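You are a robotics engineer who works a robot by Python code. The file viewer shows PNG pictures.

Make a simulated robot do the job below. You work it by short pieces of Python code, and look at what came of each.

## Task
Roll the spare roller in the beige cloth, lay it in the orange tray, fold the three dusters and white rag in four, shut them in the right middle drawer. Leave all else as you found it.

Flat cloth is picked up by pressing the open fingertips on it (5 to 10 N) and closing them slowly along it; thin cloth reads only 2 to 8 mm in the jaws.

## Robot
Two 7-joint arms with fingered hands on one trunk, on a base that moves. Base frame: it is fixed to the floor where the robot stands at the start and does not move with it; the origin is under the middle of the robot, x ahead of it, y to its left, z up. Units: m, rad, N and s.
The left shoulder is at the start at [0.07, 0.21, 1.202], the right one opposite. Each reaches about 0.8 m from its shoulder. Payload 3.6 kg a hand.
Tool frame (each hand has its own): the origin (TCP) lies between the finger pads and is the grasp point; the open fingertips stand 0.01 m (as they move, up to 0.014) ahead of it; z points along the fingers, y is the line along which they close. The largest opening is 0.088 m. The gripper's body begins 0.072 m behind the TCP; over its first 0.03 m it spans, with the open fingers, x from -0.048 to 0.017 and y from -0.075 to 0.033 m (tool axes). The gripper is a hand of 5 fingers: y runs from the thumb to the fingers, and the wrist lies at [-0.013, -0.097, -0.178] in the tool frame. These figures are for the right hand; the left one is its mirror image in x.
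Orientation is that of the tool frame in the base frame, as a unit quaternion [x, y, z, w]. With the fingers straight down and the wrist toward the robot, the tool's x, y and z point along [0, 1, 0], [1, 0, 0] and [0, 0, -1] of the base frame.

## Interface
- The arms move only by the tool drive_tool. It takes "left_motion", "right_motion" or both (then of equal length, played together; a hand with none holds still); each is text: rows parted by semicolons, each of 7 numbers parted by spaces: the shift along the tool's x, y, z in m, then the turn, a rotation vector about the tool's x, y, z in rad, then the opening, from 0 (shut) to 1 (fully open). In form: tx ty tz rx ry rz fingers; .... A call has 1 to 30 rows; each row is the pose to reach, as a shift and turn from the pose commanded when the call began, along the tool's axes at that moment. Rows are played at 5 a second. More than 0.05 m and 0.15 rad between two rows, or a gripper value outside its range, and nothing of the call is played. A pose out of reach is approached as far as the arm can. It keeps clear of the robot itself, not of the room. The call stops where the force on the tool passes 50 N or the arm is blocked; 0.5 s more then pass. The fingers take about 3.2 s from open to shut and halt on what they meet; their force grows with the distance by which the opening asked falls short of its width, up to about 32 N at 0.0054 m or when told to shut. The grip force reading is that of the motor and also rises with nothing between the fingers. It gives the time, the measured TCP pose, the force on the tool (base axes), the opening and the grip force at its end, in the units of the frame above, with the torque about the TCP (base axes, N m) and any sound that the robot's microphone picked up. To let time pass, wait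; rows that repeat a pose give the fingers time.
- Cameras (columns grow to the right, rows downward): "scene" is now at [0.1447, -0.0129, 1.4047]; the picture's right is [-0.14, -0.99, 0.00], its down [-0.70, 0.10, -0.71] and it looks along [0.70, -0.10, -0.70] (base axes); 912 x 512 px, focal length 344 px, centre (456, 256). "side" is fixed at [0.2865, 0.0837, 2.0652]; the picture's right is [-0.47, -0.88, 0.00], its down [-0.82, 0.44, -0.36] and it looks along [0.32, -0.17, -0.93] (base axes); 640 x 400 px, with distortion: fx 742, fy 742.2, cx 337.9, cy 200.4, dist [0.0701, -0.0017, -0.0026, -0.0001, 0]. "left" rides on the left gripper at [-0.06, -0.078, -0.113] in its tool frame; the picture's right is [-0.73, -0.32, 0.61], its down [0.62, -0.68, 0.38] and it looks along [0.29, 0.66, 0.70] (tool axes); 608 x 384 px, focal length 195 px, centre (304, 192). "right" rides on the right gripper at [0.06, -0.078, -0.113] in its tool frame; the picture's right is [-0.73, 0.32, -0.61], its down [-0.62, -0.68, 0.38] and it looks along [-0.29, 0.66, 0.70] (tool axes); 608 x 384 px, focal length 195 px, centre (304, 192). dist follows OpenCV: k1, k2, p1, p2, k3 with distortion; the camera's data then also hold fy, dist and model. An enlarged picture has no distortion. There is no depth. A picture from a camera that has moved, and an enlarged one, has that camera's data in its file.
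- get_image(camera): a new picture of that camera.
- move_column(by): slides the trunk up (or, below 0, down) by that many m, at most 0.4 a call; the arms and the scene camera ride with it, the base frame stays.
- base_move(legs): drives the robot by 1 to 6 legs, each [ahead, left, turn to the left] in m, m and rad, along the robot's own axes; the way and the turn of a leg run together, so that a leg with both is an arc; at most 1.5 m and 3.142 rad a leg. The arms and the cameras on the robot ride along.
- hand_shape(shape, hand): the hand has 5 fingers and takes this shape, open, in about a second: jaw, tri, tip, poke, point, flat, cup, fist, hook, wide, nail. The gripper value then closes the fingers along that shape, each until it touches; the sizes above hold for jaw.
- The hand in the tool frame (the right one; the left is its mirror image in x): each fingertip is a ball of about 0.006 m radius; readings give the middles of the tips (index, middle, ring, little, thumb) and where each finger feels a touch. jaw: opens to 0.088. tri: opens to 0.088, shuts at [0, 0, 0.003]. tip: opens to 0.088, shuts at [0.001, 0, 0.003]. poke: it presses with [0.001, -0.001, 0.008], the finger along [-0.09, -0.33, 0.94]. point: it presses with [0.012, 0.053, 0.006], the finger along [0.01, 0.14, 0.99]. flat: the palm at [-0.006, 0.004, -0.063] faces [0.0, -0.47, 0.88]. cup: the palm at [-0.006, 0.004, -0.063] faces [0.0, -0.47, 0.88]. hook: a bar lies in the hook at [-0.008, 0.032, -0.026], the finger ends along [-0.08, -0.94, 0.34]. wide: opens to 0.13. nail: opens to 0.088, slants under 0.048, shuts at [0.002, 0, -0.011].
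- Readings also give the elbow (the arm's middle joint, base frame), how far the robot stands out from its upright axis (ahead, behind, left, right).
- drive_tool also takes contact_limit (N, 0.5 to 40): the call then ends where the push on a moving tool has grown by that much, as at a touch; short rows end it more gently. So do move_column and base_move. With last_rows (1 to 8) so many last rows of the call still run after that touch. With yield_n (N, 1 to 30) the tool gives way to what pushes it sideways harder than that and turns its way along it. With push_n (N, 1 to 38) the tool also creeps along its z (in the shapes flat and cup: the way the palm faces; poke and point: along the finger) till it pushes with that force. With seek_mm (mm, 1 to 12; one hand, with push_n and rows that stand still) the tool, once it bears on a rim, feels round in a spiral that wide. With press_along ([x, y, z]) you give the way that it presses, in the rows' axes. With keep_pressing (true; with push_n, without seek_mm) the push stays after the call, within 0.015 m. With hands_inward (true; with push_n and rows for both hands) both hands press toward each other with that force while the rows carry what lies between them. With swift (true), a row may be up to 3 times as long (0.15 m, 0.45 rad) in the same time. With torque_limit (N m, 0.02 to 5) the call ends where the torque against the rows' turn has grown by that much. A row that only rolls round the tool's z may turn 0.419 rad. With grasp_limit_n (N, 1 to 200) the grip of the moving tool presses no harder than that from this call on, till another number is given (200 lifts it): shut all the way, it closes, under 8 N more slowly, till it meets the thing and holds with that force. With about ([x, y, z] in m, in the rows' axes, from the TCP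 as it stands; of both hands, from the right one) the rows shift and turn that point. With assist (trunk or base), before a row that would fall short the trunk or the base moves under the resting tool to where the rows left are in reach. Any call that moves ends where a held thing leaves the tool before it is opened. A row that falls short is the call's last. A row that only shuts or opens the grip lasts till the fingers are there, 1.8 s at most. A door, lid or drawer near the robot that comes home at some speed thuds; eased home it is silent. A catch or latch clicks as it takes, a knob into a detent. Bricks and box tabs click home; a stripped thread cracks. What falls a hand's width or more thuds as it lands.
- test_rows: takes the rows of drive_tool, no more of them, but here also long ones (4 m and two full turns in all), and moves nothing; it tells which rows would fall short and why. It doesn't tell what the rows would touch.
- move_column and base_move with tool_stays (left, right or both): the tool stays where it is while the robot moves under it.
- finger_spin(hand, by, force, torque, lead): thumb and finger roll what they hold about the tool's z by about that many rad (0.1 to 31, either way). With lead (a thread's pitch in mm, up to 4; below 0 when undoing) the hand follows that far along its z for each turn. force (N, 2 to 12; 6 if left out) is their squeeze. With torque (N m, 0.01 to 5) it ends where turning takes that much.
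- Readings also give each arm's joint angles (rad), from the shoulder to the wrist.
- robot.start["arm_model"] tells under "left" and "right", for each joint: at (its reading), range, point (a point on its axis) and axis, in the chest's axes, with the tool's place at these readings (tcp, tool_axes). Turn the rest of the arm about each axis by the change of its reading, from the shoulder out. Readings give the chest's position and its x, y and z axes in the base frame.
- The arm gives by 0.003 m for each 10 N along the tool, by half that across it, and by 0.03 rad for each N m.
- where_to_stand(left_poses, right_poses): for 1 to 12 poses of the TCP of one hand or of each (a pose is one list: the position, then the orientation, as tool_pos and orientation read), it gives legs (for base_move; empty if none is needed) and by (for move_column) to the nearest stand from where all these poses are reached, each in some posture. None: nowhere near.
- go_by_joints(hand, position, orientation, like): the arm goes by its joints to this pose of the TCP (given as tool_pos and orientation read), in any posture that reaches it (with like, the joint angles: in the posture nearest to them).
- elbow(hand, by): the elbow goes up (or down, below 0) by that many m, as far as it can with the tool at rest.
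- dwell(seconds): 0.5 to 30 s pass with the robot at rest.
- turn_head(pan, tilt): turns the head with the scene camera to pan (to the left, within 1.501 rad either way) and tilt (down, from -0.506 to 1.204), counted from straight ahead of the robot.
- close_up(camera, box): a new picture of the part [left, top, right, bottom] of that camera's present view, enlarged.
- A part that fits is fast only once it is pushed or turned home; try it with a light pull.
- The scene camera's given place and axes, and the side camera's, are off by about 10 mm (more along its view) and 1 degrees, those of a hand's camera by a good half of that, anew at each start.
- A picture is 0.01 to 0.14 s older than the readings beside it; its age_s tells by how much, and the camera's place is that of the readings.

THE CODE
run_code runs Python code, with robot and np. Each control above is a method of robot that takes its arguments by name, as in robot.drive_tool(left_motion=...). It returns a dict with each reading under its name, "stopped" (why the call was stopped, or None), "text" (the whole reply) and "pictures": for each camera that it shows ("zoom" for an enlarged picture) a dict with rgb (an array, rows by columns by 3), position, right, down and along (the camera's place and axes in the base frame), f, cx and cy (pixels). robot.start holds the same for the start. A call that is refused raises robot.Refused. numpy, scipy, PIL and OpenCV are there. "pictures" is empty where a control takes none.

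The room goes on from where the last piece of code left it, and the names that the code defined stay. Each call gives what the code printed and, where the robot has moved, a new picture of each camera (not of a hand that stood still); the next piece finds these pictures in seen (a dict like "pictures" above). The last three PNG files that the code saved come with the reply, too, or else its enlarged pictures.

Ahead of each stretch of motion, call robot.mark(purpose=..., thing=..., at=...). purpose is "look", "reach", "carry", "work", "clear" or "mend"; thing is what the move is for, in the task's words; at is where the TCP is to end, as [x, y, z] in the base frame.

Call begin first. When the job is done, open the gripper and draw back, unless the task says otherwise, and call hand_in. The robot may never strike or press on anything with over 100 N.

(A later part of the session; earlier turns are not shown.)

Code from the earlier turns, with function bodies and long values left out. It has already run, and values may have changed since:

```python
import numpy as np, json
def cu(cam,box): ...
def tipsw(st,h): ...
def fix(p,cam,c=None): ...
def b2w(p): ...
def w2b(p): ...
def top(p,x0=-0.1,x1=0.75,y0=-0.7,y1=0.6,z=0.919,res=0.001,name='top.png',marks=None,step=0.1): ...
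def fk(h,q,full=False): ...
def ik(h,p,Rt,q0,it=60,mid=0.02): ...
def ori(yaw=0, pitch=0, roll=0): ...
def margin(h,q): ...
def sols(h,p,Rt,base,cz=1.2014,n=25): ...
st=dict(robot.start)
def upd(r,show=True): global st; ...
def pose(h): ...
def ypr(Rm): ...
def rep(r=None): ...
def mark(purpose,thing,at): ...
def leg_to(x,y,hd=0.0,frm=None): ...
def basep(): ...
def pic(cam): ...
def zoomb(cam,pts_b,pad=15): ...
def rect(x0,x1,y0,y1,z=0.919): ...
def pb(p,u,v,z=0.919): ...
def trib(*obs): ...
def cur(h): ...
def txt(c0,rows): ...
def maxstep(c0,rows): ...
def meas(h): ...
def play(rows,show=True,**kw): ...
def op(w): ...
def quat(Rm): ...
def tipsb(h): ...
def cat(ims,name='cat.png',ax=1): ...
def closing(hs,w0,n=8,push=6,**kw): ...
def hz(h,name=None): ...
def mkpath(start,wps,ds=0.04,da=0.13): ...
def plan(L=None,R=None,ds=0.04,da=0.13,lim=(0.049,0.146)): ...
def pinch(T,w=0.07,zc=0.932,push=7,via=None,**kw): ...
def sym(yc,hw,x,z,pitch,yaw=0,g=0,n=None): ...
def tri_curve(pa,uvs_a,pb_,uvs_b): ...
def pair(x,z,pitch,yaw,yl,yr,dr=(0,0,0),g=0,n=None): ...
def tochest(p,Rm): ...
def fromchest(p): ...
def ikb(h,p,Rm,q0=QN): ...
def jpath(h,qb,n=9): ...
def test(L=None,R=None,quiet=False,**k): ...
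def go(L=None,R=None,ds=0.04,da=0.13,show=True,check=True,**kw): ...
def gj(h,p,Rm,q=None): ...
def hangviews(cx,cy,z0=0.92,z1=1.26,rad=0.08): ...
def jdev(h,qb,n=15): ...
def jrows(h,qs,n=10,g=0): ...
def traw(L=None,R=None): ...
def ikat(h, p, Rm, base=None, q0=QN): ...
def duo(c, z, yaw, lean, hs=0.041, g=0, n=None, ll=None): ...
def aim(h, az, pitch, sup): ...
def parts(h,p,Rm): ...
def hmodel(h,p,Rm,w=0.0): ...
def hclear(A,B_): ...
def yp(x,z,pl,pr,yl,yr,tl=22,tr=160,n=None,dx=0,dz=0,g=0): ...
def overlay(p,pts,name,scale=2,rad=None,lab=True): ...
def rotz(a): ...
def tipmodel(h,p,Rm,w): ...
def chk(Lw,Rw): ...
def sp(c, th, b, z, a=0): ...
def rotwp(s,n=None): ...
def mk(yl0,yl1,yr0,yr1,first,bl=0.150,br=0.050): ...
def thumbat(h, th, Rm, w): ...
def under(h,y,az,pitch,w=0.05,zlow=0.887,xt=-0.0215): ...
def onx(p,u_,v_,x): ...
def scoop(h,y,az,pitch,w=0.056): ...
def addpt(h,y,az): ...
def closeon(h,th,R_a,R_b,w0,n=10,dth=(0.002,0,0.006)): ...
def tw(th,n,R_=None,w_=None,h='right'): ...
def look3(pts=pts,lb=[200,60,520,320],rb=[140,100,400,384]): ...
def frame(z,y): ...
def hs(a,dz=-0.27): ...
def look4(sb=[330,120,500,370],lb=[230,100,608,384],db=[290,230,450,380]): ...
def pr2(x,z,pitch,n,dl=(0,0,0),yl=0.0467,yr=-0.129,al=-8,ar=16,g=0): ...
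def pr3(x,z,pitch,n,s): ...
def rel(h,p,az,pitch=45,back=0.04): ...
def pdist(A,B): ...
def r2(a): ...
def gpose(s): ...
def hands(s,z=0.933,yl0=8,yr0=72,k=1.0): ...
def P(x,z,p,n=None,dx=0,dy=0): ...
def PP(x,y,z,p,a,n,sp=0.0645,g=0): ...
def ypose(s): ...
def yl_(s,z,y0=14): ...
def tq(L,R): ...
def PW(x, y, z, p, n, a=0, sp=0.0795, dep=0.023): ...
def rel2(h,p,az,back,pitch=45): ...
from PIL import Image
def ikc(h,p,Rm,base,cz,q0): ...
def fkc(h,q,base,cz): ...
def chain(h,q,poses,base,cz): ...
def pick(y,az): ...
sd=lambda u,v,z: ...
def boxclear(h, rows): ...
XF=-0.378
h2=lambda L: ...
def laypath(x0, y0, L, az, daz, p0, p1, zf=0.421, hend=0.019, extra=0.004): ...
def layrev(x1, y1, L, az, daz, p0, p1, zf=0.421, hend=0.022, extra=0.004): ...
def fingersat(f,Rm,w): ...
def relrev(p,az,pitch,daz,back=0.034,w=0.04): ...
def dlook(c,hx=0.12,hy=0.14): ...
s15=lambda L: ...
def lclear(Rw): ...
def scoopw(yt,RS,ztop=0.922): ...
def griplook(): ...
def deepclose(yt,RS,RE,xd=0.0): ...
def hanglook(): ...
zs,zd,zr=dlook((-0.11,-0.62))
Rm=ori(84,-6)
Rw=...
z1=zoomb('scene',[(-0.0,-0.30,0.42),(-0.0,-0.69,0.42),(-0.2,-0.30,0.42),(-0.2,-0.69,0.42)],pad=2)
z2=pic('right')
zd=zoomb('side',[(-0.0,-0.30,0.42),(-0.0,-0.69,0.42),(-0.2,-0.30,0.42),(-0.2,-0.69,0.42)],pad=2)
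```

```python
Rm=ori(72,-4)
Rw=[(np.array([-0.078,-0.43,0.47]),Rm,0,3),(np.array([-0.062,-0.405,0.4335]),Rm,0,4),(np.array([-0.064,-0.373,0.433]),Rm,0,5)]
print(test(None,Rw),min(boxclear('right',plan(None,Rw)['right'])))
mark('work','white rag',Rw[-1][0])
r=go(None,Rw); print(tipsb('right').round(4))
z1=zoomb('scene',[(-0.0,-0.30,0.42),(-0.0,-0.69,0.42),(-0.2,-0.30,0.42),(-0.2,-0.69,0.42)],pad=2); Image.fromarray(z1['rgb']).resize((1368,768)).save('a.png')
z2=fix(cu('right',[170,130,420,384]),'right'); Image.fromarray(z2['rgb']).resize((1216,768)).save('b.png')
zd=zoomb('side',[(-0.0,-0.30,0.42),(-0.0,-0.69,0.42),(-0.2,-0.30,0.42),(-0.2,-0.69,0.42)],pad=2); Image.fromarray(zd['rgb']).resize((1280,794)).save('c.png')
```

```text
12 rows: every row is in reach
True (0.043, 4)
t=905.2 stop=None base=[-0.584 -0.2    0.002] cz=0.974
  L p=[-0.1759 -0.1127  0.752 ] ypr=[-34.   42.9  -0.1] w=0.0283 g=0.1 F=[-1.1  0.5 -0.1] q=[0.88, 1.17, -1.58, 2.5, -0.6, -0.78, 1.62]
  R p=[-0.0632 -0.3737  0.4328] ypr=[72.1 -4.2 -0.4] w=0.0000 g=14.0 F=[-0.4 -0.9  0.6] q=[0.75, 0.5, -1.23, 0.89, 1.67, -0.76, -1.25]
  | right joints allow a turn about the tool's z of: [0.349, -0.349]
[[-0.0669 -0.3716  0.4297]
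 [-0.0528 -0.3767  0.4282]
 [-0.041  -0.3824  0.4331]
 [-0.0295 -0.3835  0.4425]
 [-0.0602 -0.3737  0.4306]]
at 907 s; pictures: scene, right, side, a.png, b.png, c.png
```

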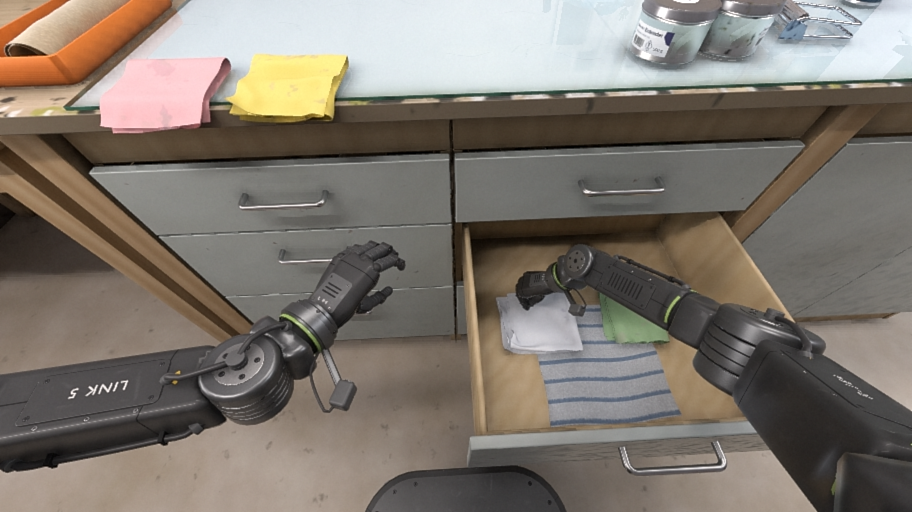

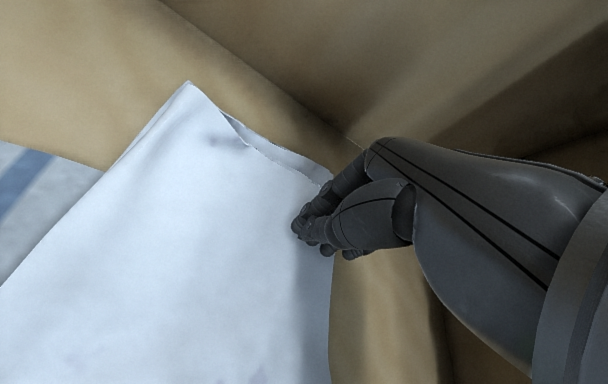

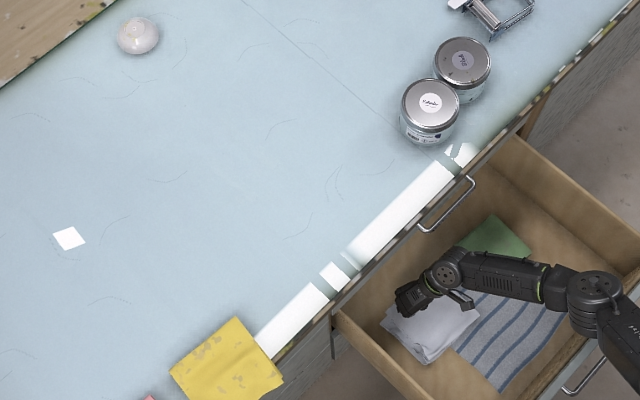

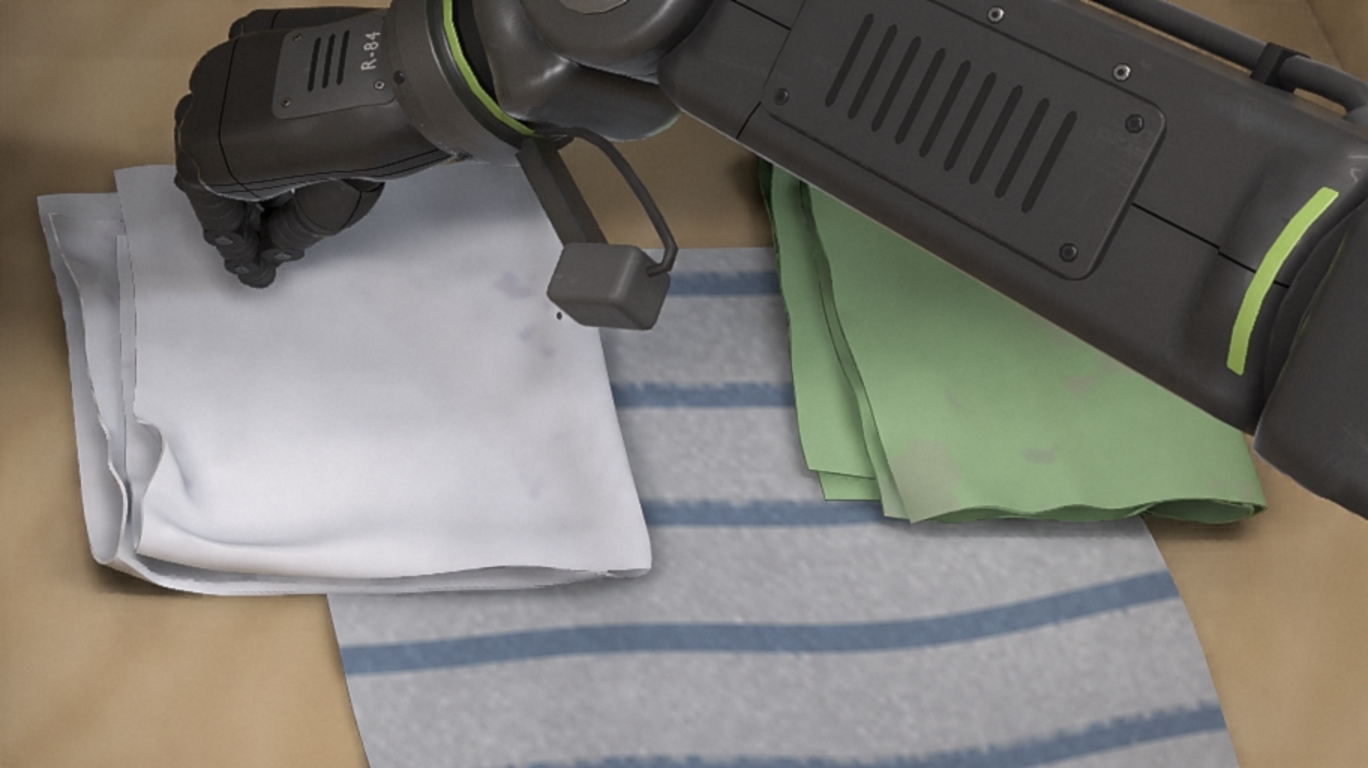

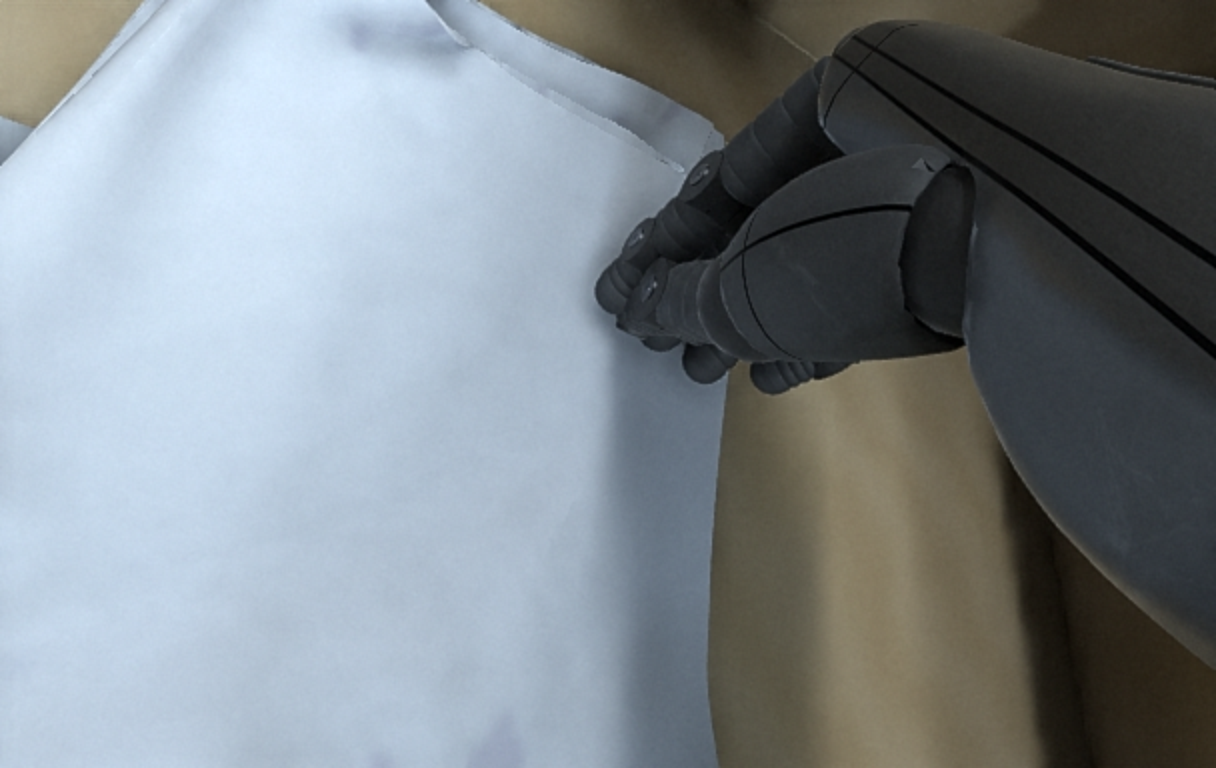

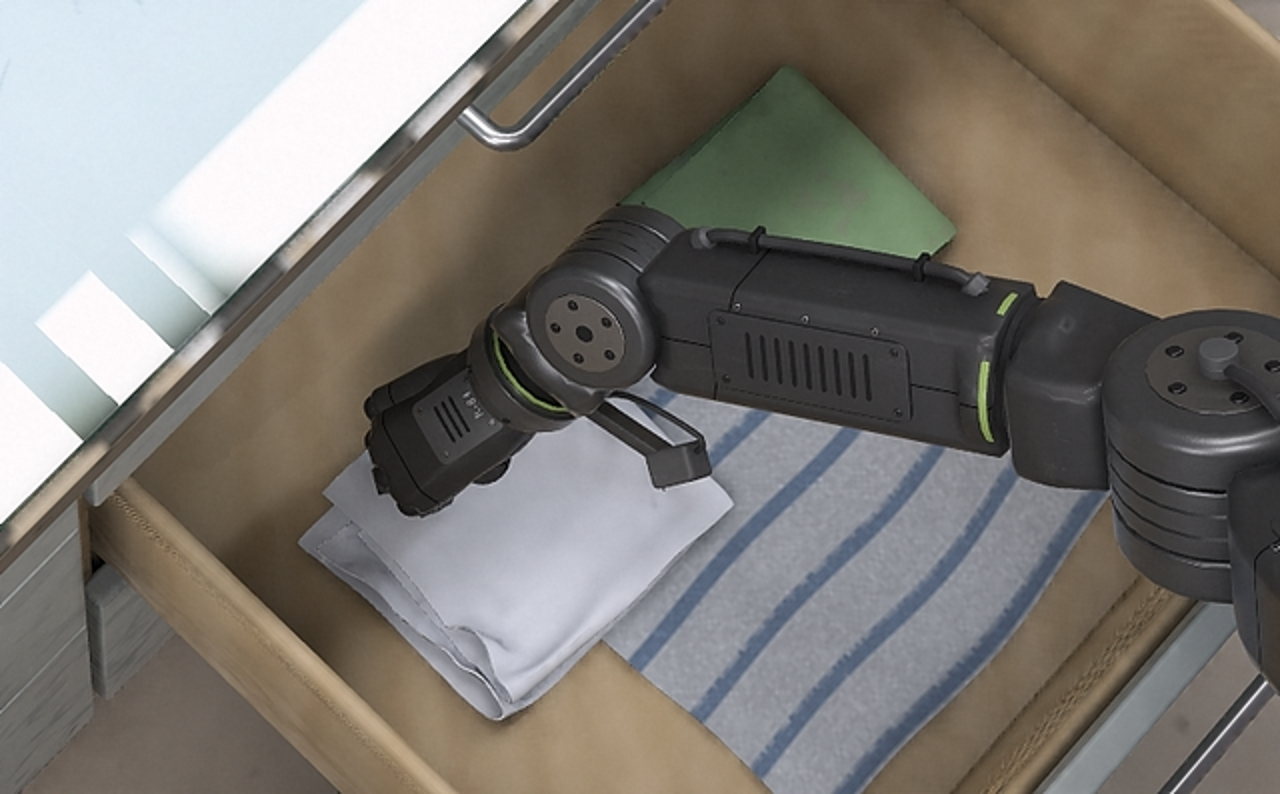

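```python
pR,RR=pose('right')
Rw=[(pR+[-0.003,0.001,0.03],RR,0,2),(np.array([-0.10,-0.36,0.58]),ori(66,0),op(0.018),3),(np.array([-0.118,-0.33,0.72]),ori(52,14),op(0.04),4),(np.array([-0.118,-0.295,0.82]),ori(40,30),op(0.056),3)]
print(min(boxclear('right',plan(None,Rw)['right'])),lclear(Rw))
mark('reach','yellow duster',(-0.003,0.012,0.95))
r=go(None,Rw,show=False)
zs0=zoomb('scene',[(-0.0,-0.28,0.42),(-0.0,-0.69,0.42),(-0.2,-0.28,0.42),(-0.2,-0.69,0.42)],pad=2); Image.fromarray(zs0['rgb']).save('c.png')
upd(robot.base_move(legs=[leg_to(-0.585,-0.035)]))
GB=[(-0.045,0.09,0.89),(-0.045,-0.07,0.89),(0.02,0.09,0.94),(0.02,-0.07,0.94)]
zs=zoomb('scene',GB,pad=3); Image.fromarray(zs['rgb']).resize((1368,768)).save('a.png')
zl=zoomb('left',GB,pad=3); Image.fromarray(zl['rgb']).resize((1216,768)).save('b.png')
```

```text
(0.033, 5) 0.154
t=911.7 stop=None base=[-0.585 -0.033  0.002] cz=0.974
  L p=[-0.177   0.0547  0.752 ] ypr=[-34.   43.   -0.1] w=0.0283 g=0.0 F=[-1.3  0.3 -0.3] q=[0.88, 1.17, -1.58, 2.5, -0.59, -0.78, 1.62]
  R p=[-0.1183 -0.1287  0.8204] ypr=[39.7 30.2  0.2] w=0.0580 g=0.1 F=[-0.7  0.5  1.8] q=[0.82, 1.08, -0.93, 2.38, 0.65, -0.76, 0.7]
at 912 s; pictures: scene, right, left, side, c.png, a.png, b.png
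```

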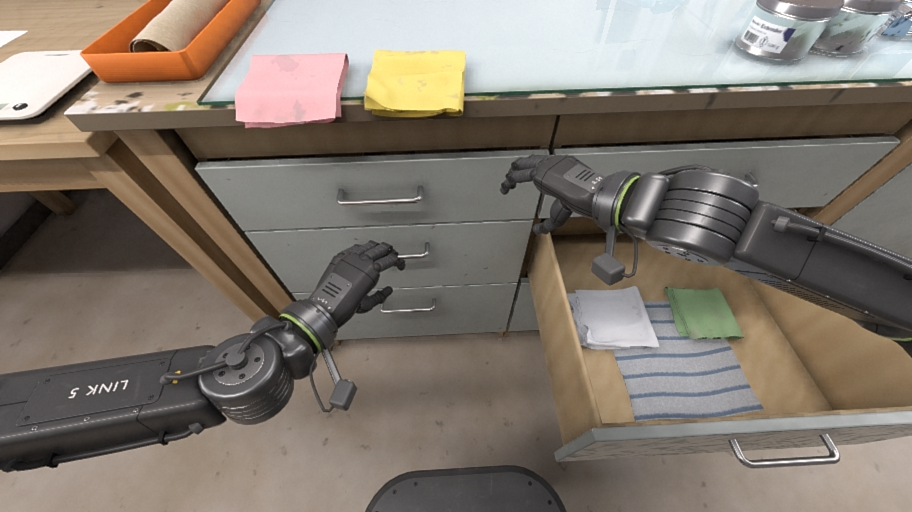

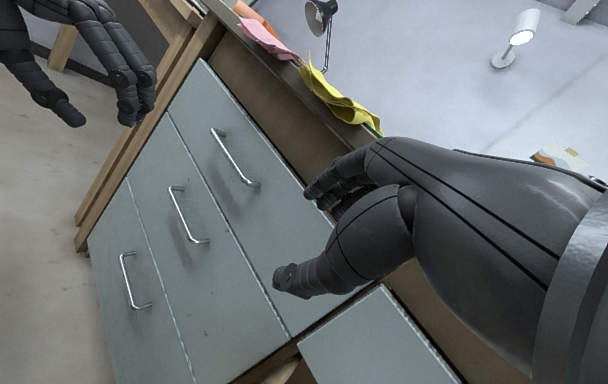

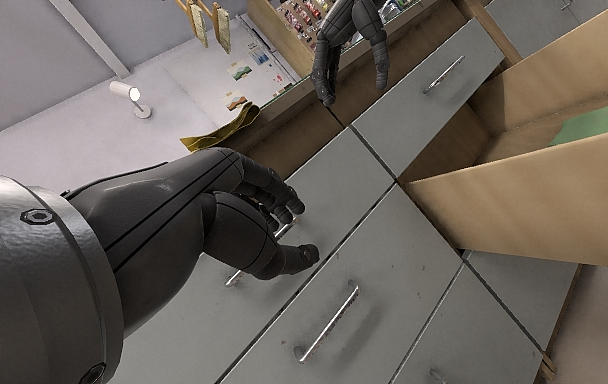

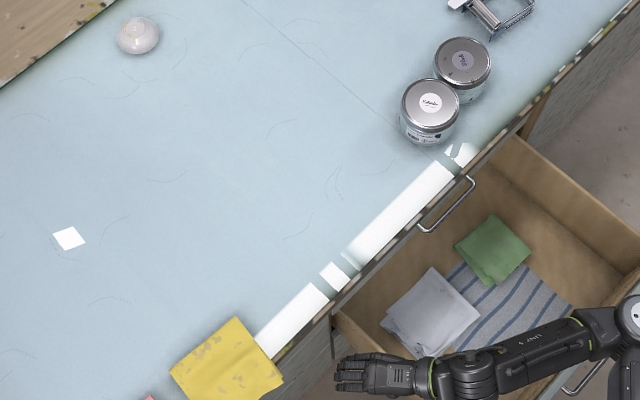

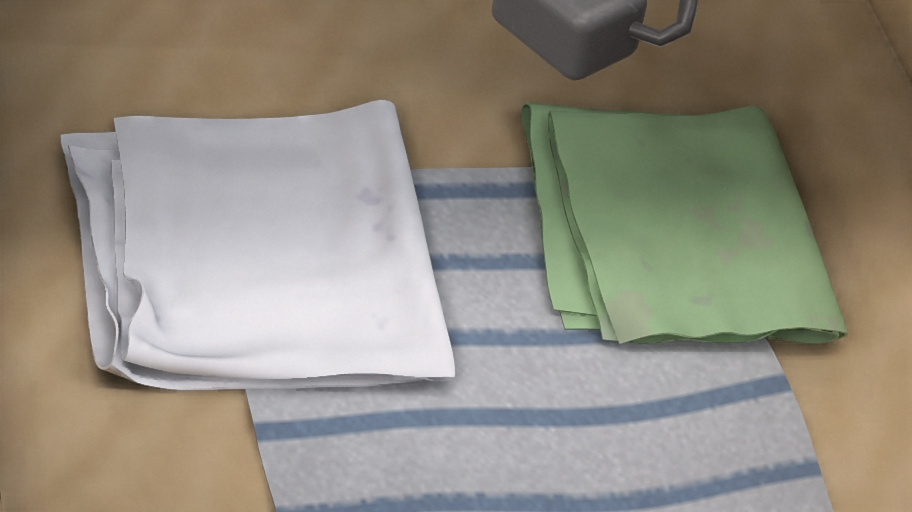

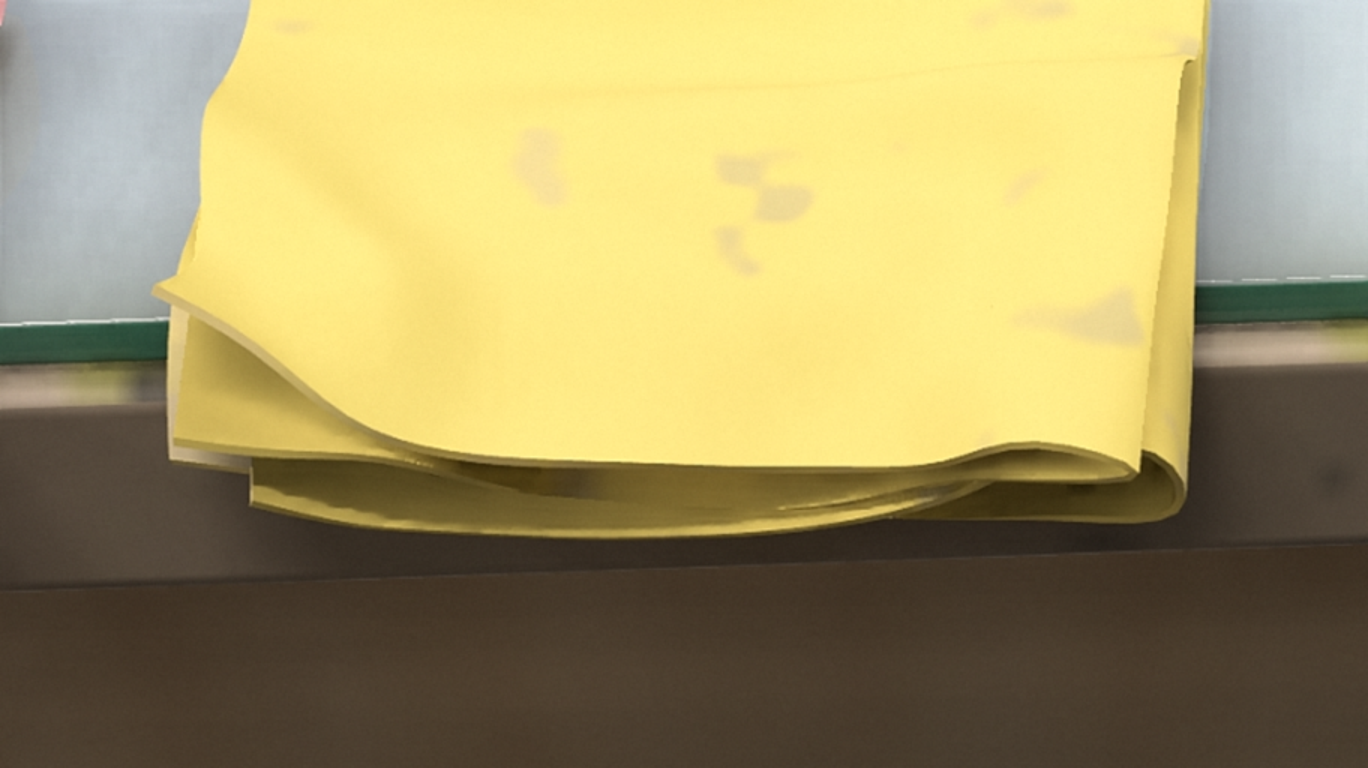

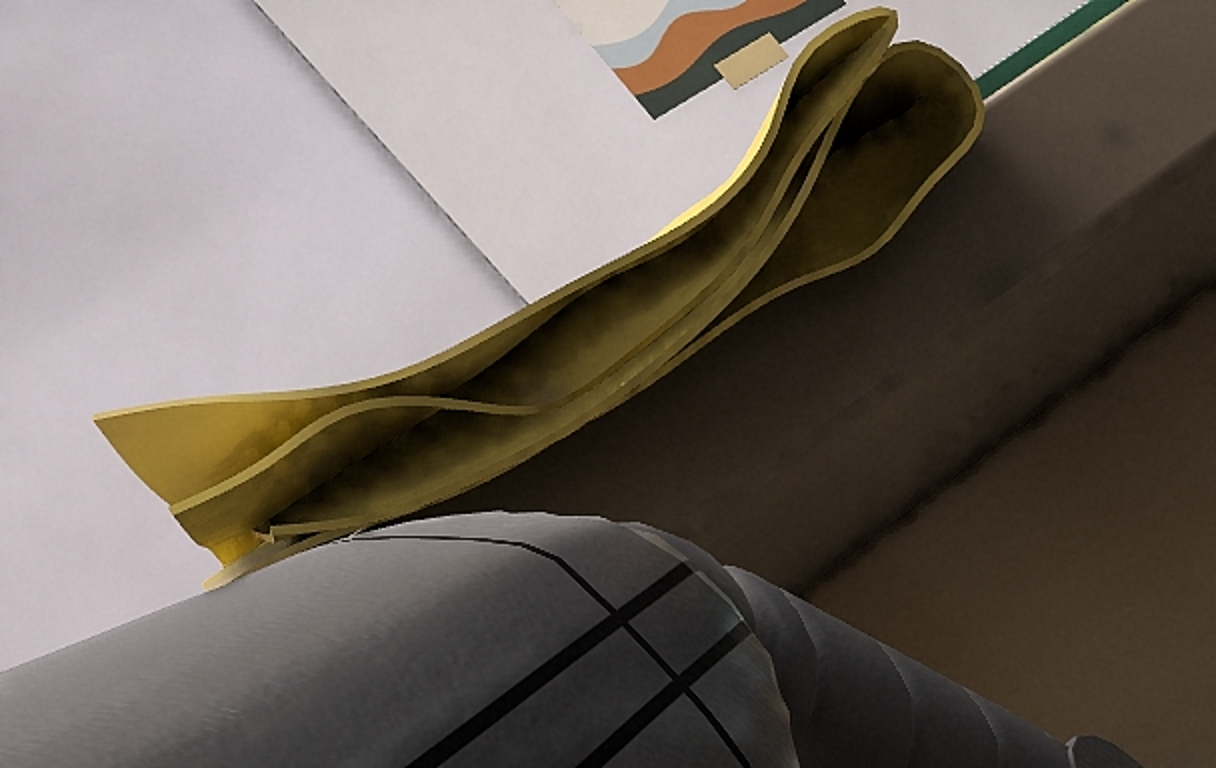

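```python
e=tri_curve(zs,s15([(400,530),(550,538),(700,537),(800,529)]),zl,h2([(272,530),(380,522),(480,480),(560,430),(640,372),(720,305),(790,215),(830,130)])); print(e.round(4))
print('lowest right',tri_curve(zs,s15([(950,520),(1050,523),(1130,523)]),zl,h2([(650,385),(720,330),(790,288),(875,250),(930,185),(975,135)])).round(4))
print('sides',trib((zs,152/1.5,293/1.5),(zl,95/2,418/2)),trib((zs,1185/1.5,490/1.5),(zl,980/2,100/2)))
yt=0.008; RS=ori(10,58); w=0.056
Rp=thumbat('right',(-0.055,yt-0.009,0.886),RS,w)
Rw=[(np.array([-0.095,-0.045,0.908]),ori(18,52),op(w),4),(Rp,RS,op(w),3)]
S_=scoopw(yt,RS)
print(test(None,Rw+S_+deepclose(yt,RS,ori(11,45),-0.004)),lclear(Rw+S_))
assert e[:,2].min()>0.897
mark('reach','yellow duster',S_[-1][0])
r=go(None,Rw+S_); print(w2b(st['right_elbow']).round(3),tipsb('right')[4].round(4))
zr,zl,zs=griplook()
```

```text
[[-0.0235  0.0474  0.9031  0.0001]
 [-0.0234  0.0289  0.9013  0.0001]
 [-0.0244  0.0097  0.9013  0.    ]
 [-0.0252 -0.0031  0.9024  0.    ]]
lowest right [[-0.0188 -0.022   0.899   0.0001]
 [-0.0214 -0.0348  0.8997  0.    ]
 [-0.0244 -0.0448  0.9012  0.0001]]
sides (array([-0.0251,  0.0706,  0.9353]), [0.0006, 0.0006]) (array([-0.0246, -0.052 ,  0.9055]), [0.0002, 0.0002])
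33 rows: every row is in reach
True 0.06
t=916.1 stop=None base=[-0.585 -0.032  0.002] cz=0.974
  L p=[-0.177   0.0551  0.752 ] ypr=[-33.9  43.   -0.3] w=0.0283 g=0.0 F=[-1.4 -0.2  0.3] q=[0.88, 1.17, -1.58, 2.5, -0.6, -0.78, 1.62]
  R p=[-0.0019  0.0105  0.9521] ypr=[10.3 58.  -0.1] w=0.0582 g=0.0 F=[-0.6  0.3  2.6] q=[0.91, 0.17, -0.92, 1.98, -0.39, -1.25, 0.91]
  | right joints allow a turn about the tool's z of: [0.524, -4.712]
[-0.264 -0.271  0.8  ] [-0.017   0.0073  0.9205]
at 916 s; pictures: scene, right, side, a.png, b.png, c.png
```

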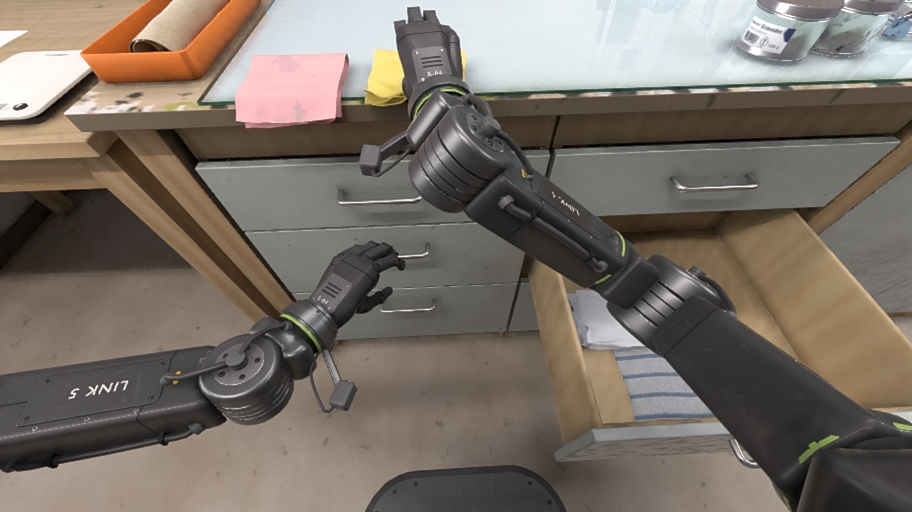

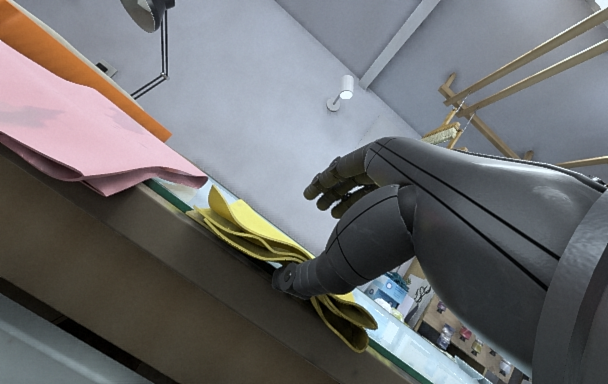

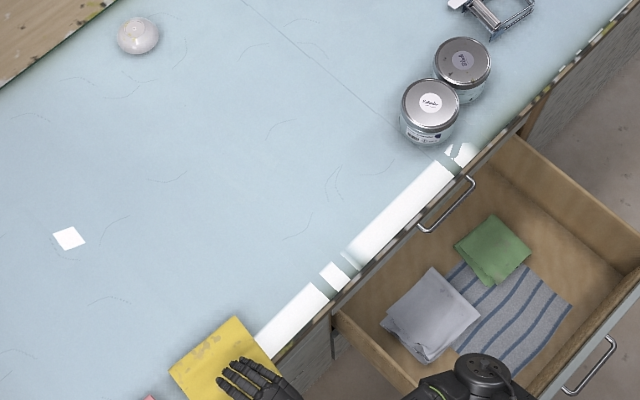

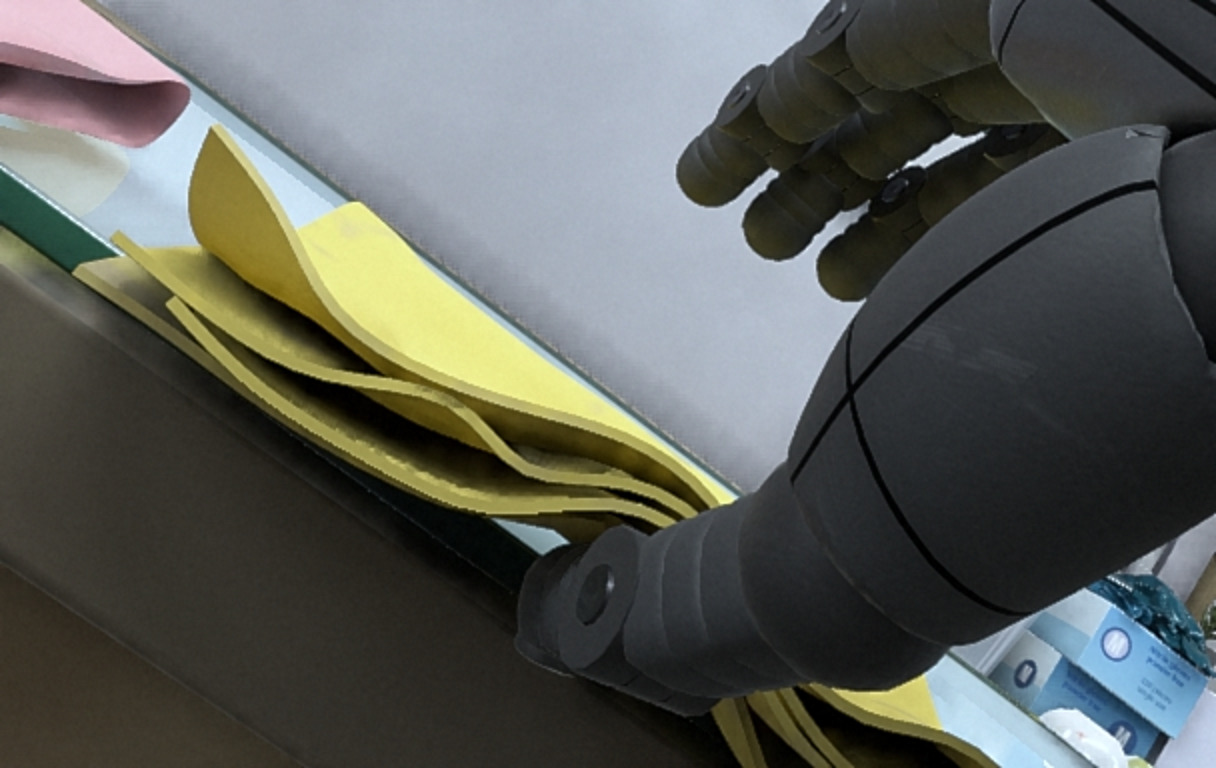

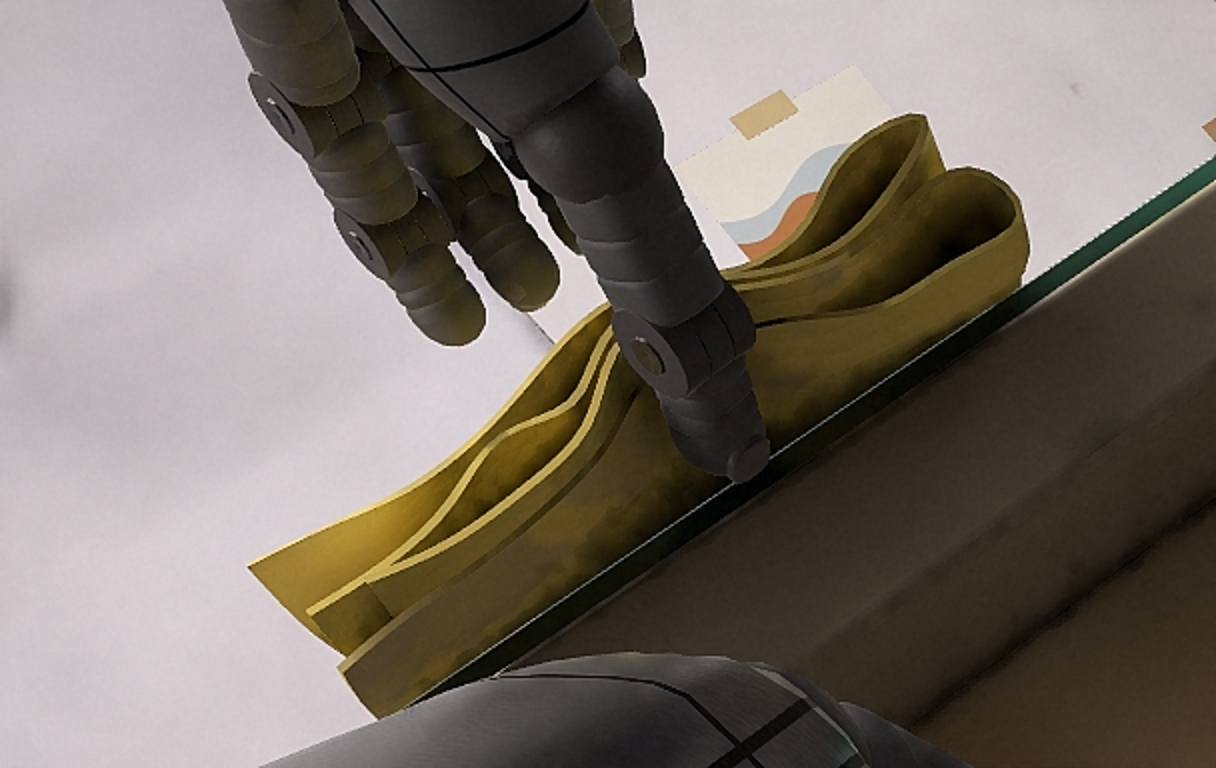

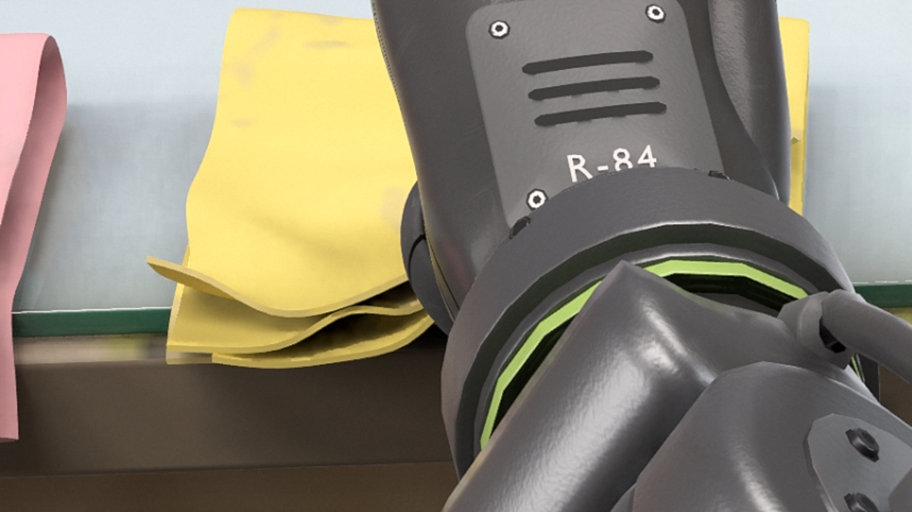

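```python
Rw=deepclose(yt,RS,ori(11,45),-0.002)
r=go(None,Rw,grasp_limit_n=14,show=False)
zr,zl,zs=griplook(); z_a=zl['rgb']
pR,RR=pose('right'); print(pR,st['right_gripper_force'])
mark('carry','yellow duster',(-0.245,-0.36,0.443))
r=go(None,[(pR+[0.0,-0.002,0.028],ori(13,48),0,2),(np.array([0.0,0.003,1.0]),ori(16,51),0,3)])
zr=fix(cu('right',[170,150,420,384]),'right'); Image.fromarray(zr['rgb']).resize((1216,768)).save('a.png')
zl=zoomb('left',[(-0.03,0.09,0.92),(-0.03,-0.08,0.92),(-0.03,0.09,1.03),(-0.03,-0.08,1.03)],pad=5); Image.fromarray(zl['rgb']).resize((1216,768)).save('c.png')
```

```text
[0.002  0.0108 0.9426] 14.0
t=921.5 stop=None base=[-0.585 -0.033  0.002] cz=0.974
  L p=[-0.177   0.0551  0.7519] ypr=[-34.   43.   -0.1] w=0.0283 g=0.1 F=[-1.  -0.1  0.1] q=[0.87, 1.17, -1.58, 2.5, -0.6, -0.78, 1.62]
  R p=[0.0002 0.0023 1.0004] ypr=[16.1 50.9  0.2] w=0.0000 g=14.3 F=[-0.6  0.5  1.9] q=[1.08, 0.2, -0.81, 1.98, -0.01, -1.32, 0.78]
  | right joints allow a turn about the tool's z of: [0.175, -4.014]
at 922 s; pictures: scene, right, side, b.png, a.png, c.png
```

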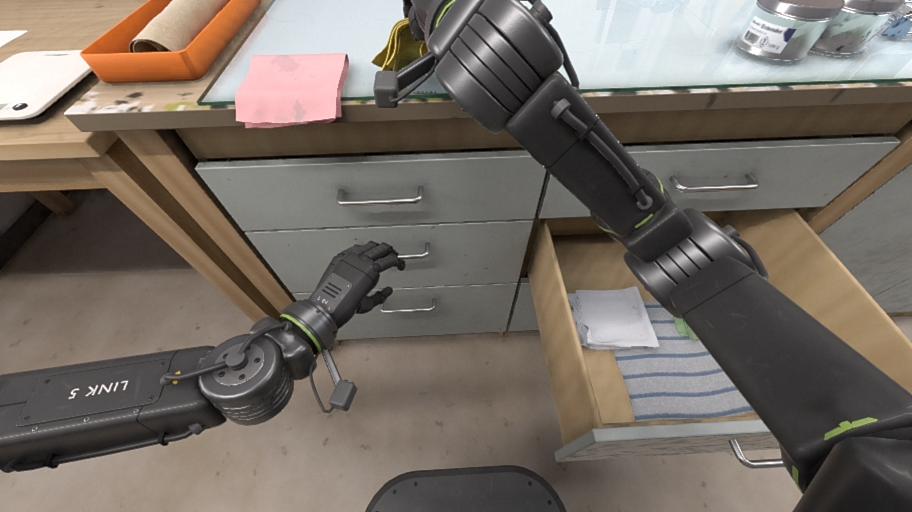

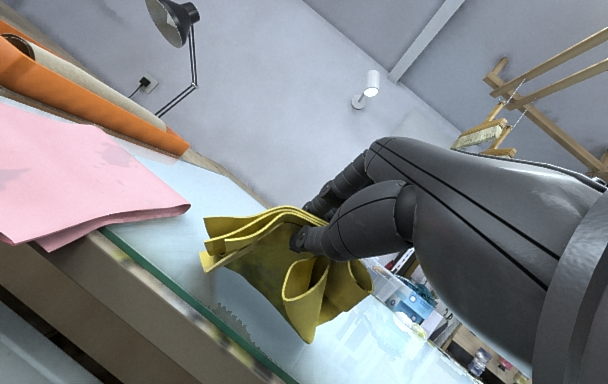

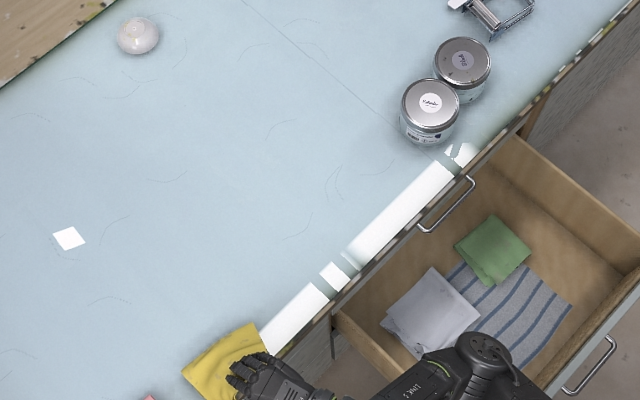

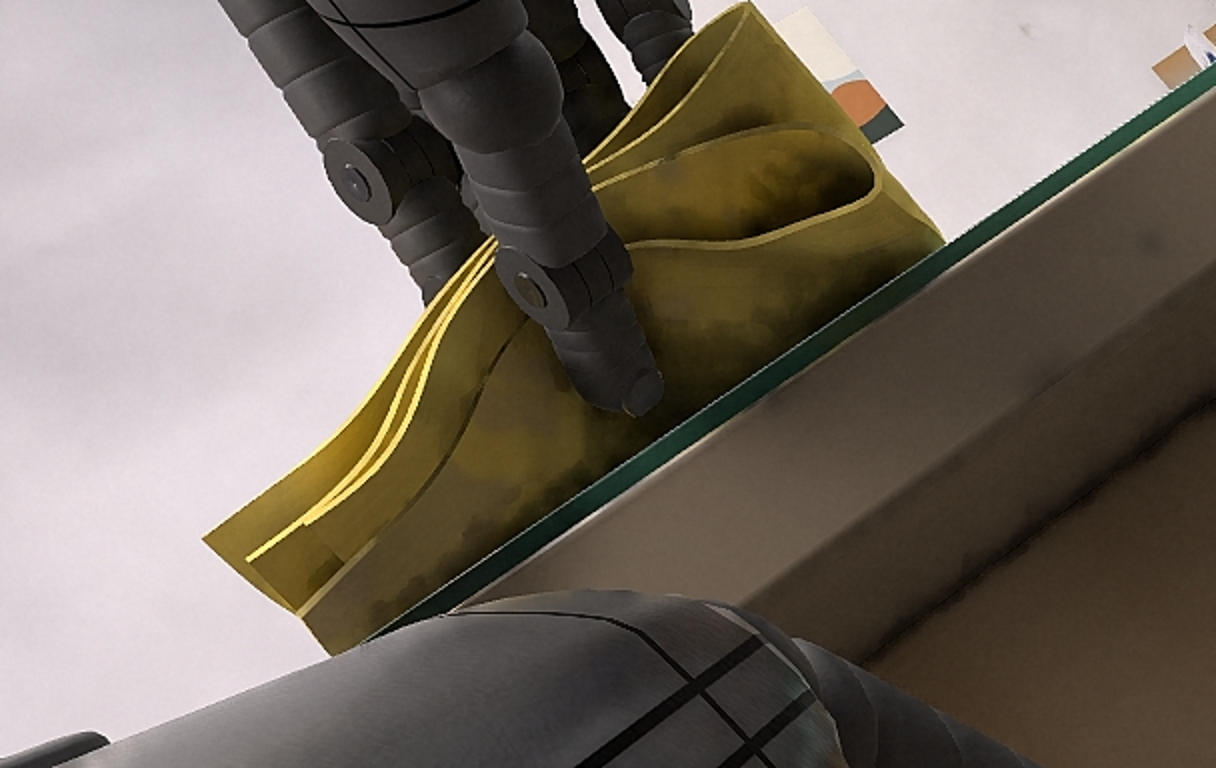

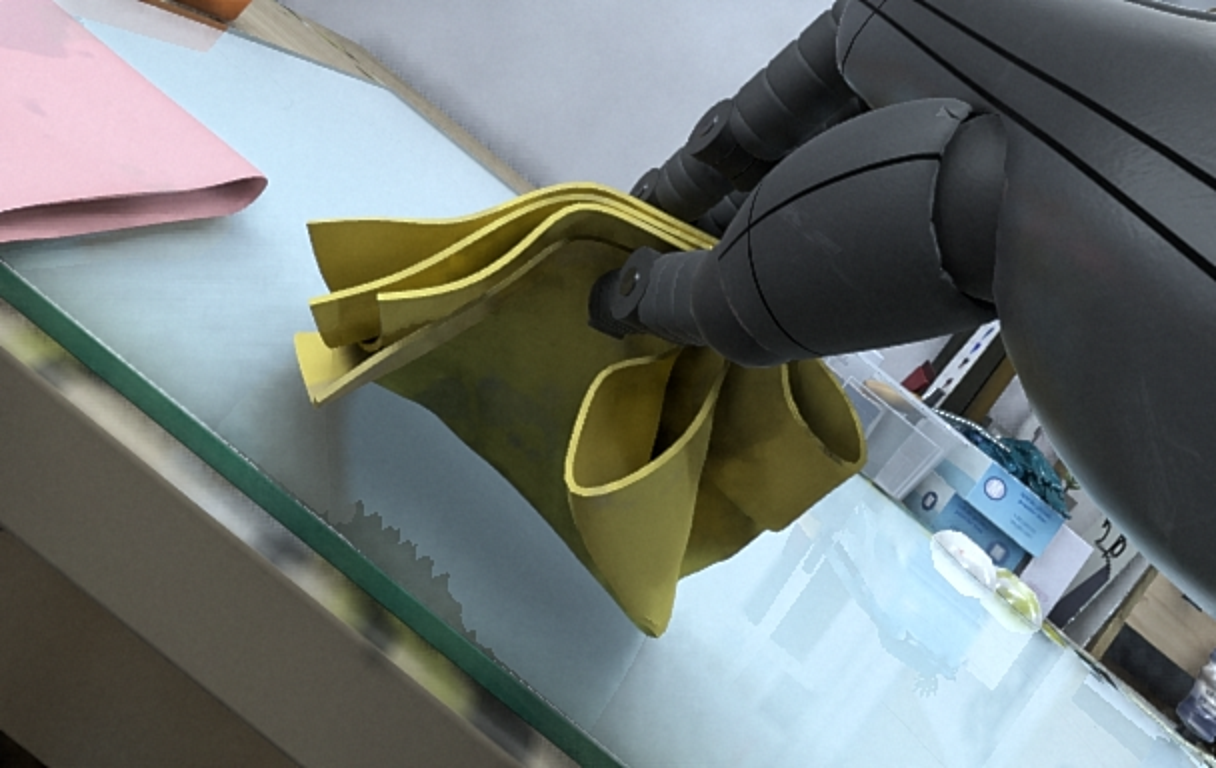

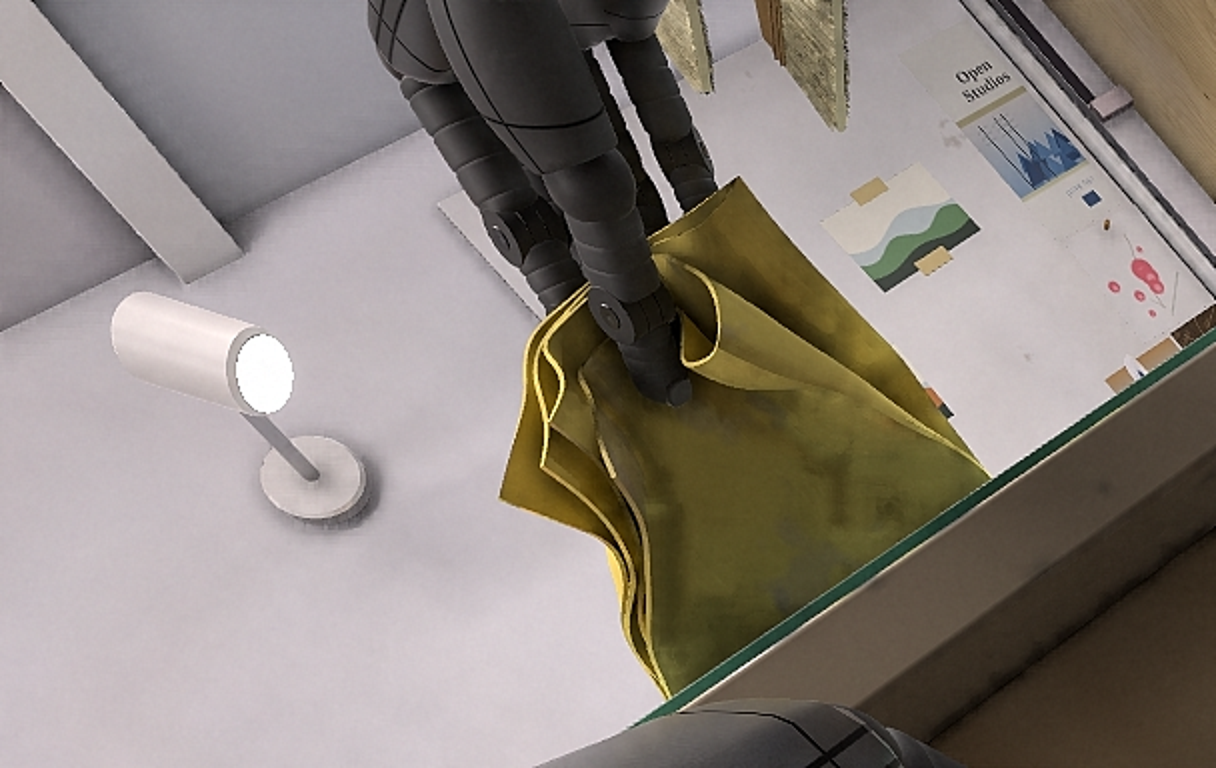

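```python
CA=[(np.array([-0.02,-0.012,1.028]),ori(21,51),0,2),(np.array([-0.085,-0.115,1.012]),ori(36,44),0,4),(np.array([-0.135,-0.33,0.88]),ori(52,22),0,7),(np.array([-0.215,-0.56,0.70]),ori(78,-12),0,7)]
P_=layrev(-0.238,-0.548,0.108,86,88,-20,-29,zf=0.423)
P_[0]=(P_[0][0]+[0,-0.002,0.008],)+P_[0][1:3]+(5,)
print(test(None,CA),test(None,CA+P_+relrev(P_[-1][0],86,-29,88)),lclear(CA),min(boxclear('right',plan(None,CA+P_)['right'][6:])))
def armclear(el,wr,r=0.048):
    pts_=np.linspace(el,wr,30); B=[((XF,-0.802,0.41),(XF+0.019,-0.21,0.634)),((XF,-0.775,0.41),(XF+0.031,-0.237,0.612)),((XF+0.019,-0.237,0.41),(0.15,-0.223,0.615)),((XF+0.019,-0.789,0.41),(0.15,-0.775,0.615))]
    return round(float(min((np.linalg.norm(pts_-np.clip(pts_,lo,hi),axis=1)-r).min() for lo,hi in B)),3)
b=basep()
s,q=chain('right',np.array(st['right_joint angles']),[w_[:2] for w_ in CA+P_],b[:2],0.974); T_,el,wr=fkc('right',q,b[:2],0.974); print(s,q.round(2),el.round(2),wr.round(2),armclear(el,wr))
```

```text
21 rows: every row is in reach
45 rows: every row is in reach
True True 0.182 (0.023, 1)
0/0.10 [ 0.39  1.13 -1.03  1.15  1.56 -0.89 -1.66] [-0.44 -0.51  0.84] [-0.23 -0.55  0.65] 0.05
at 922 s; pictures: scene, side
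```

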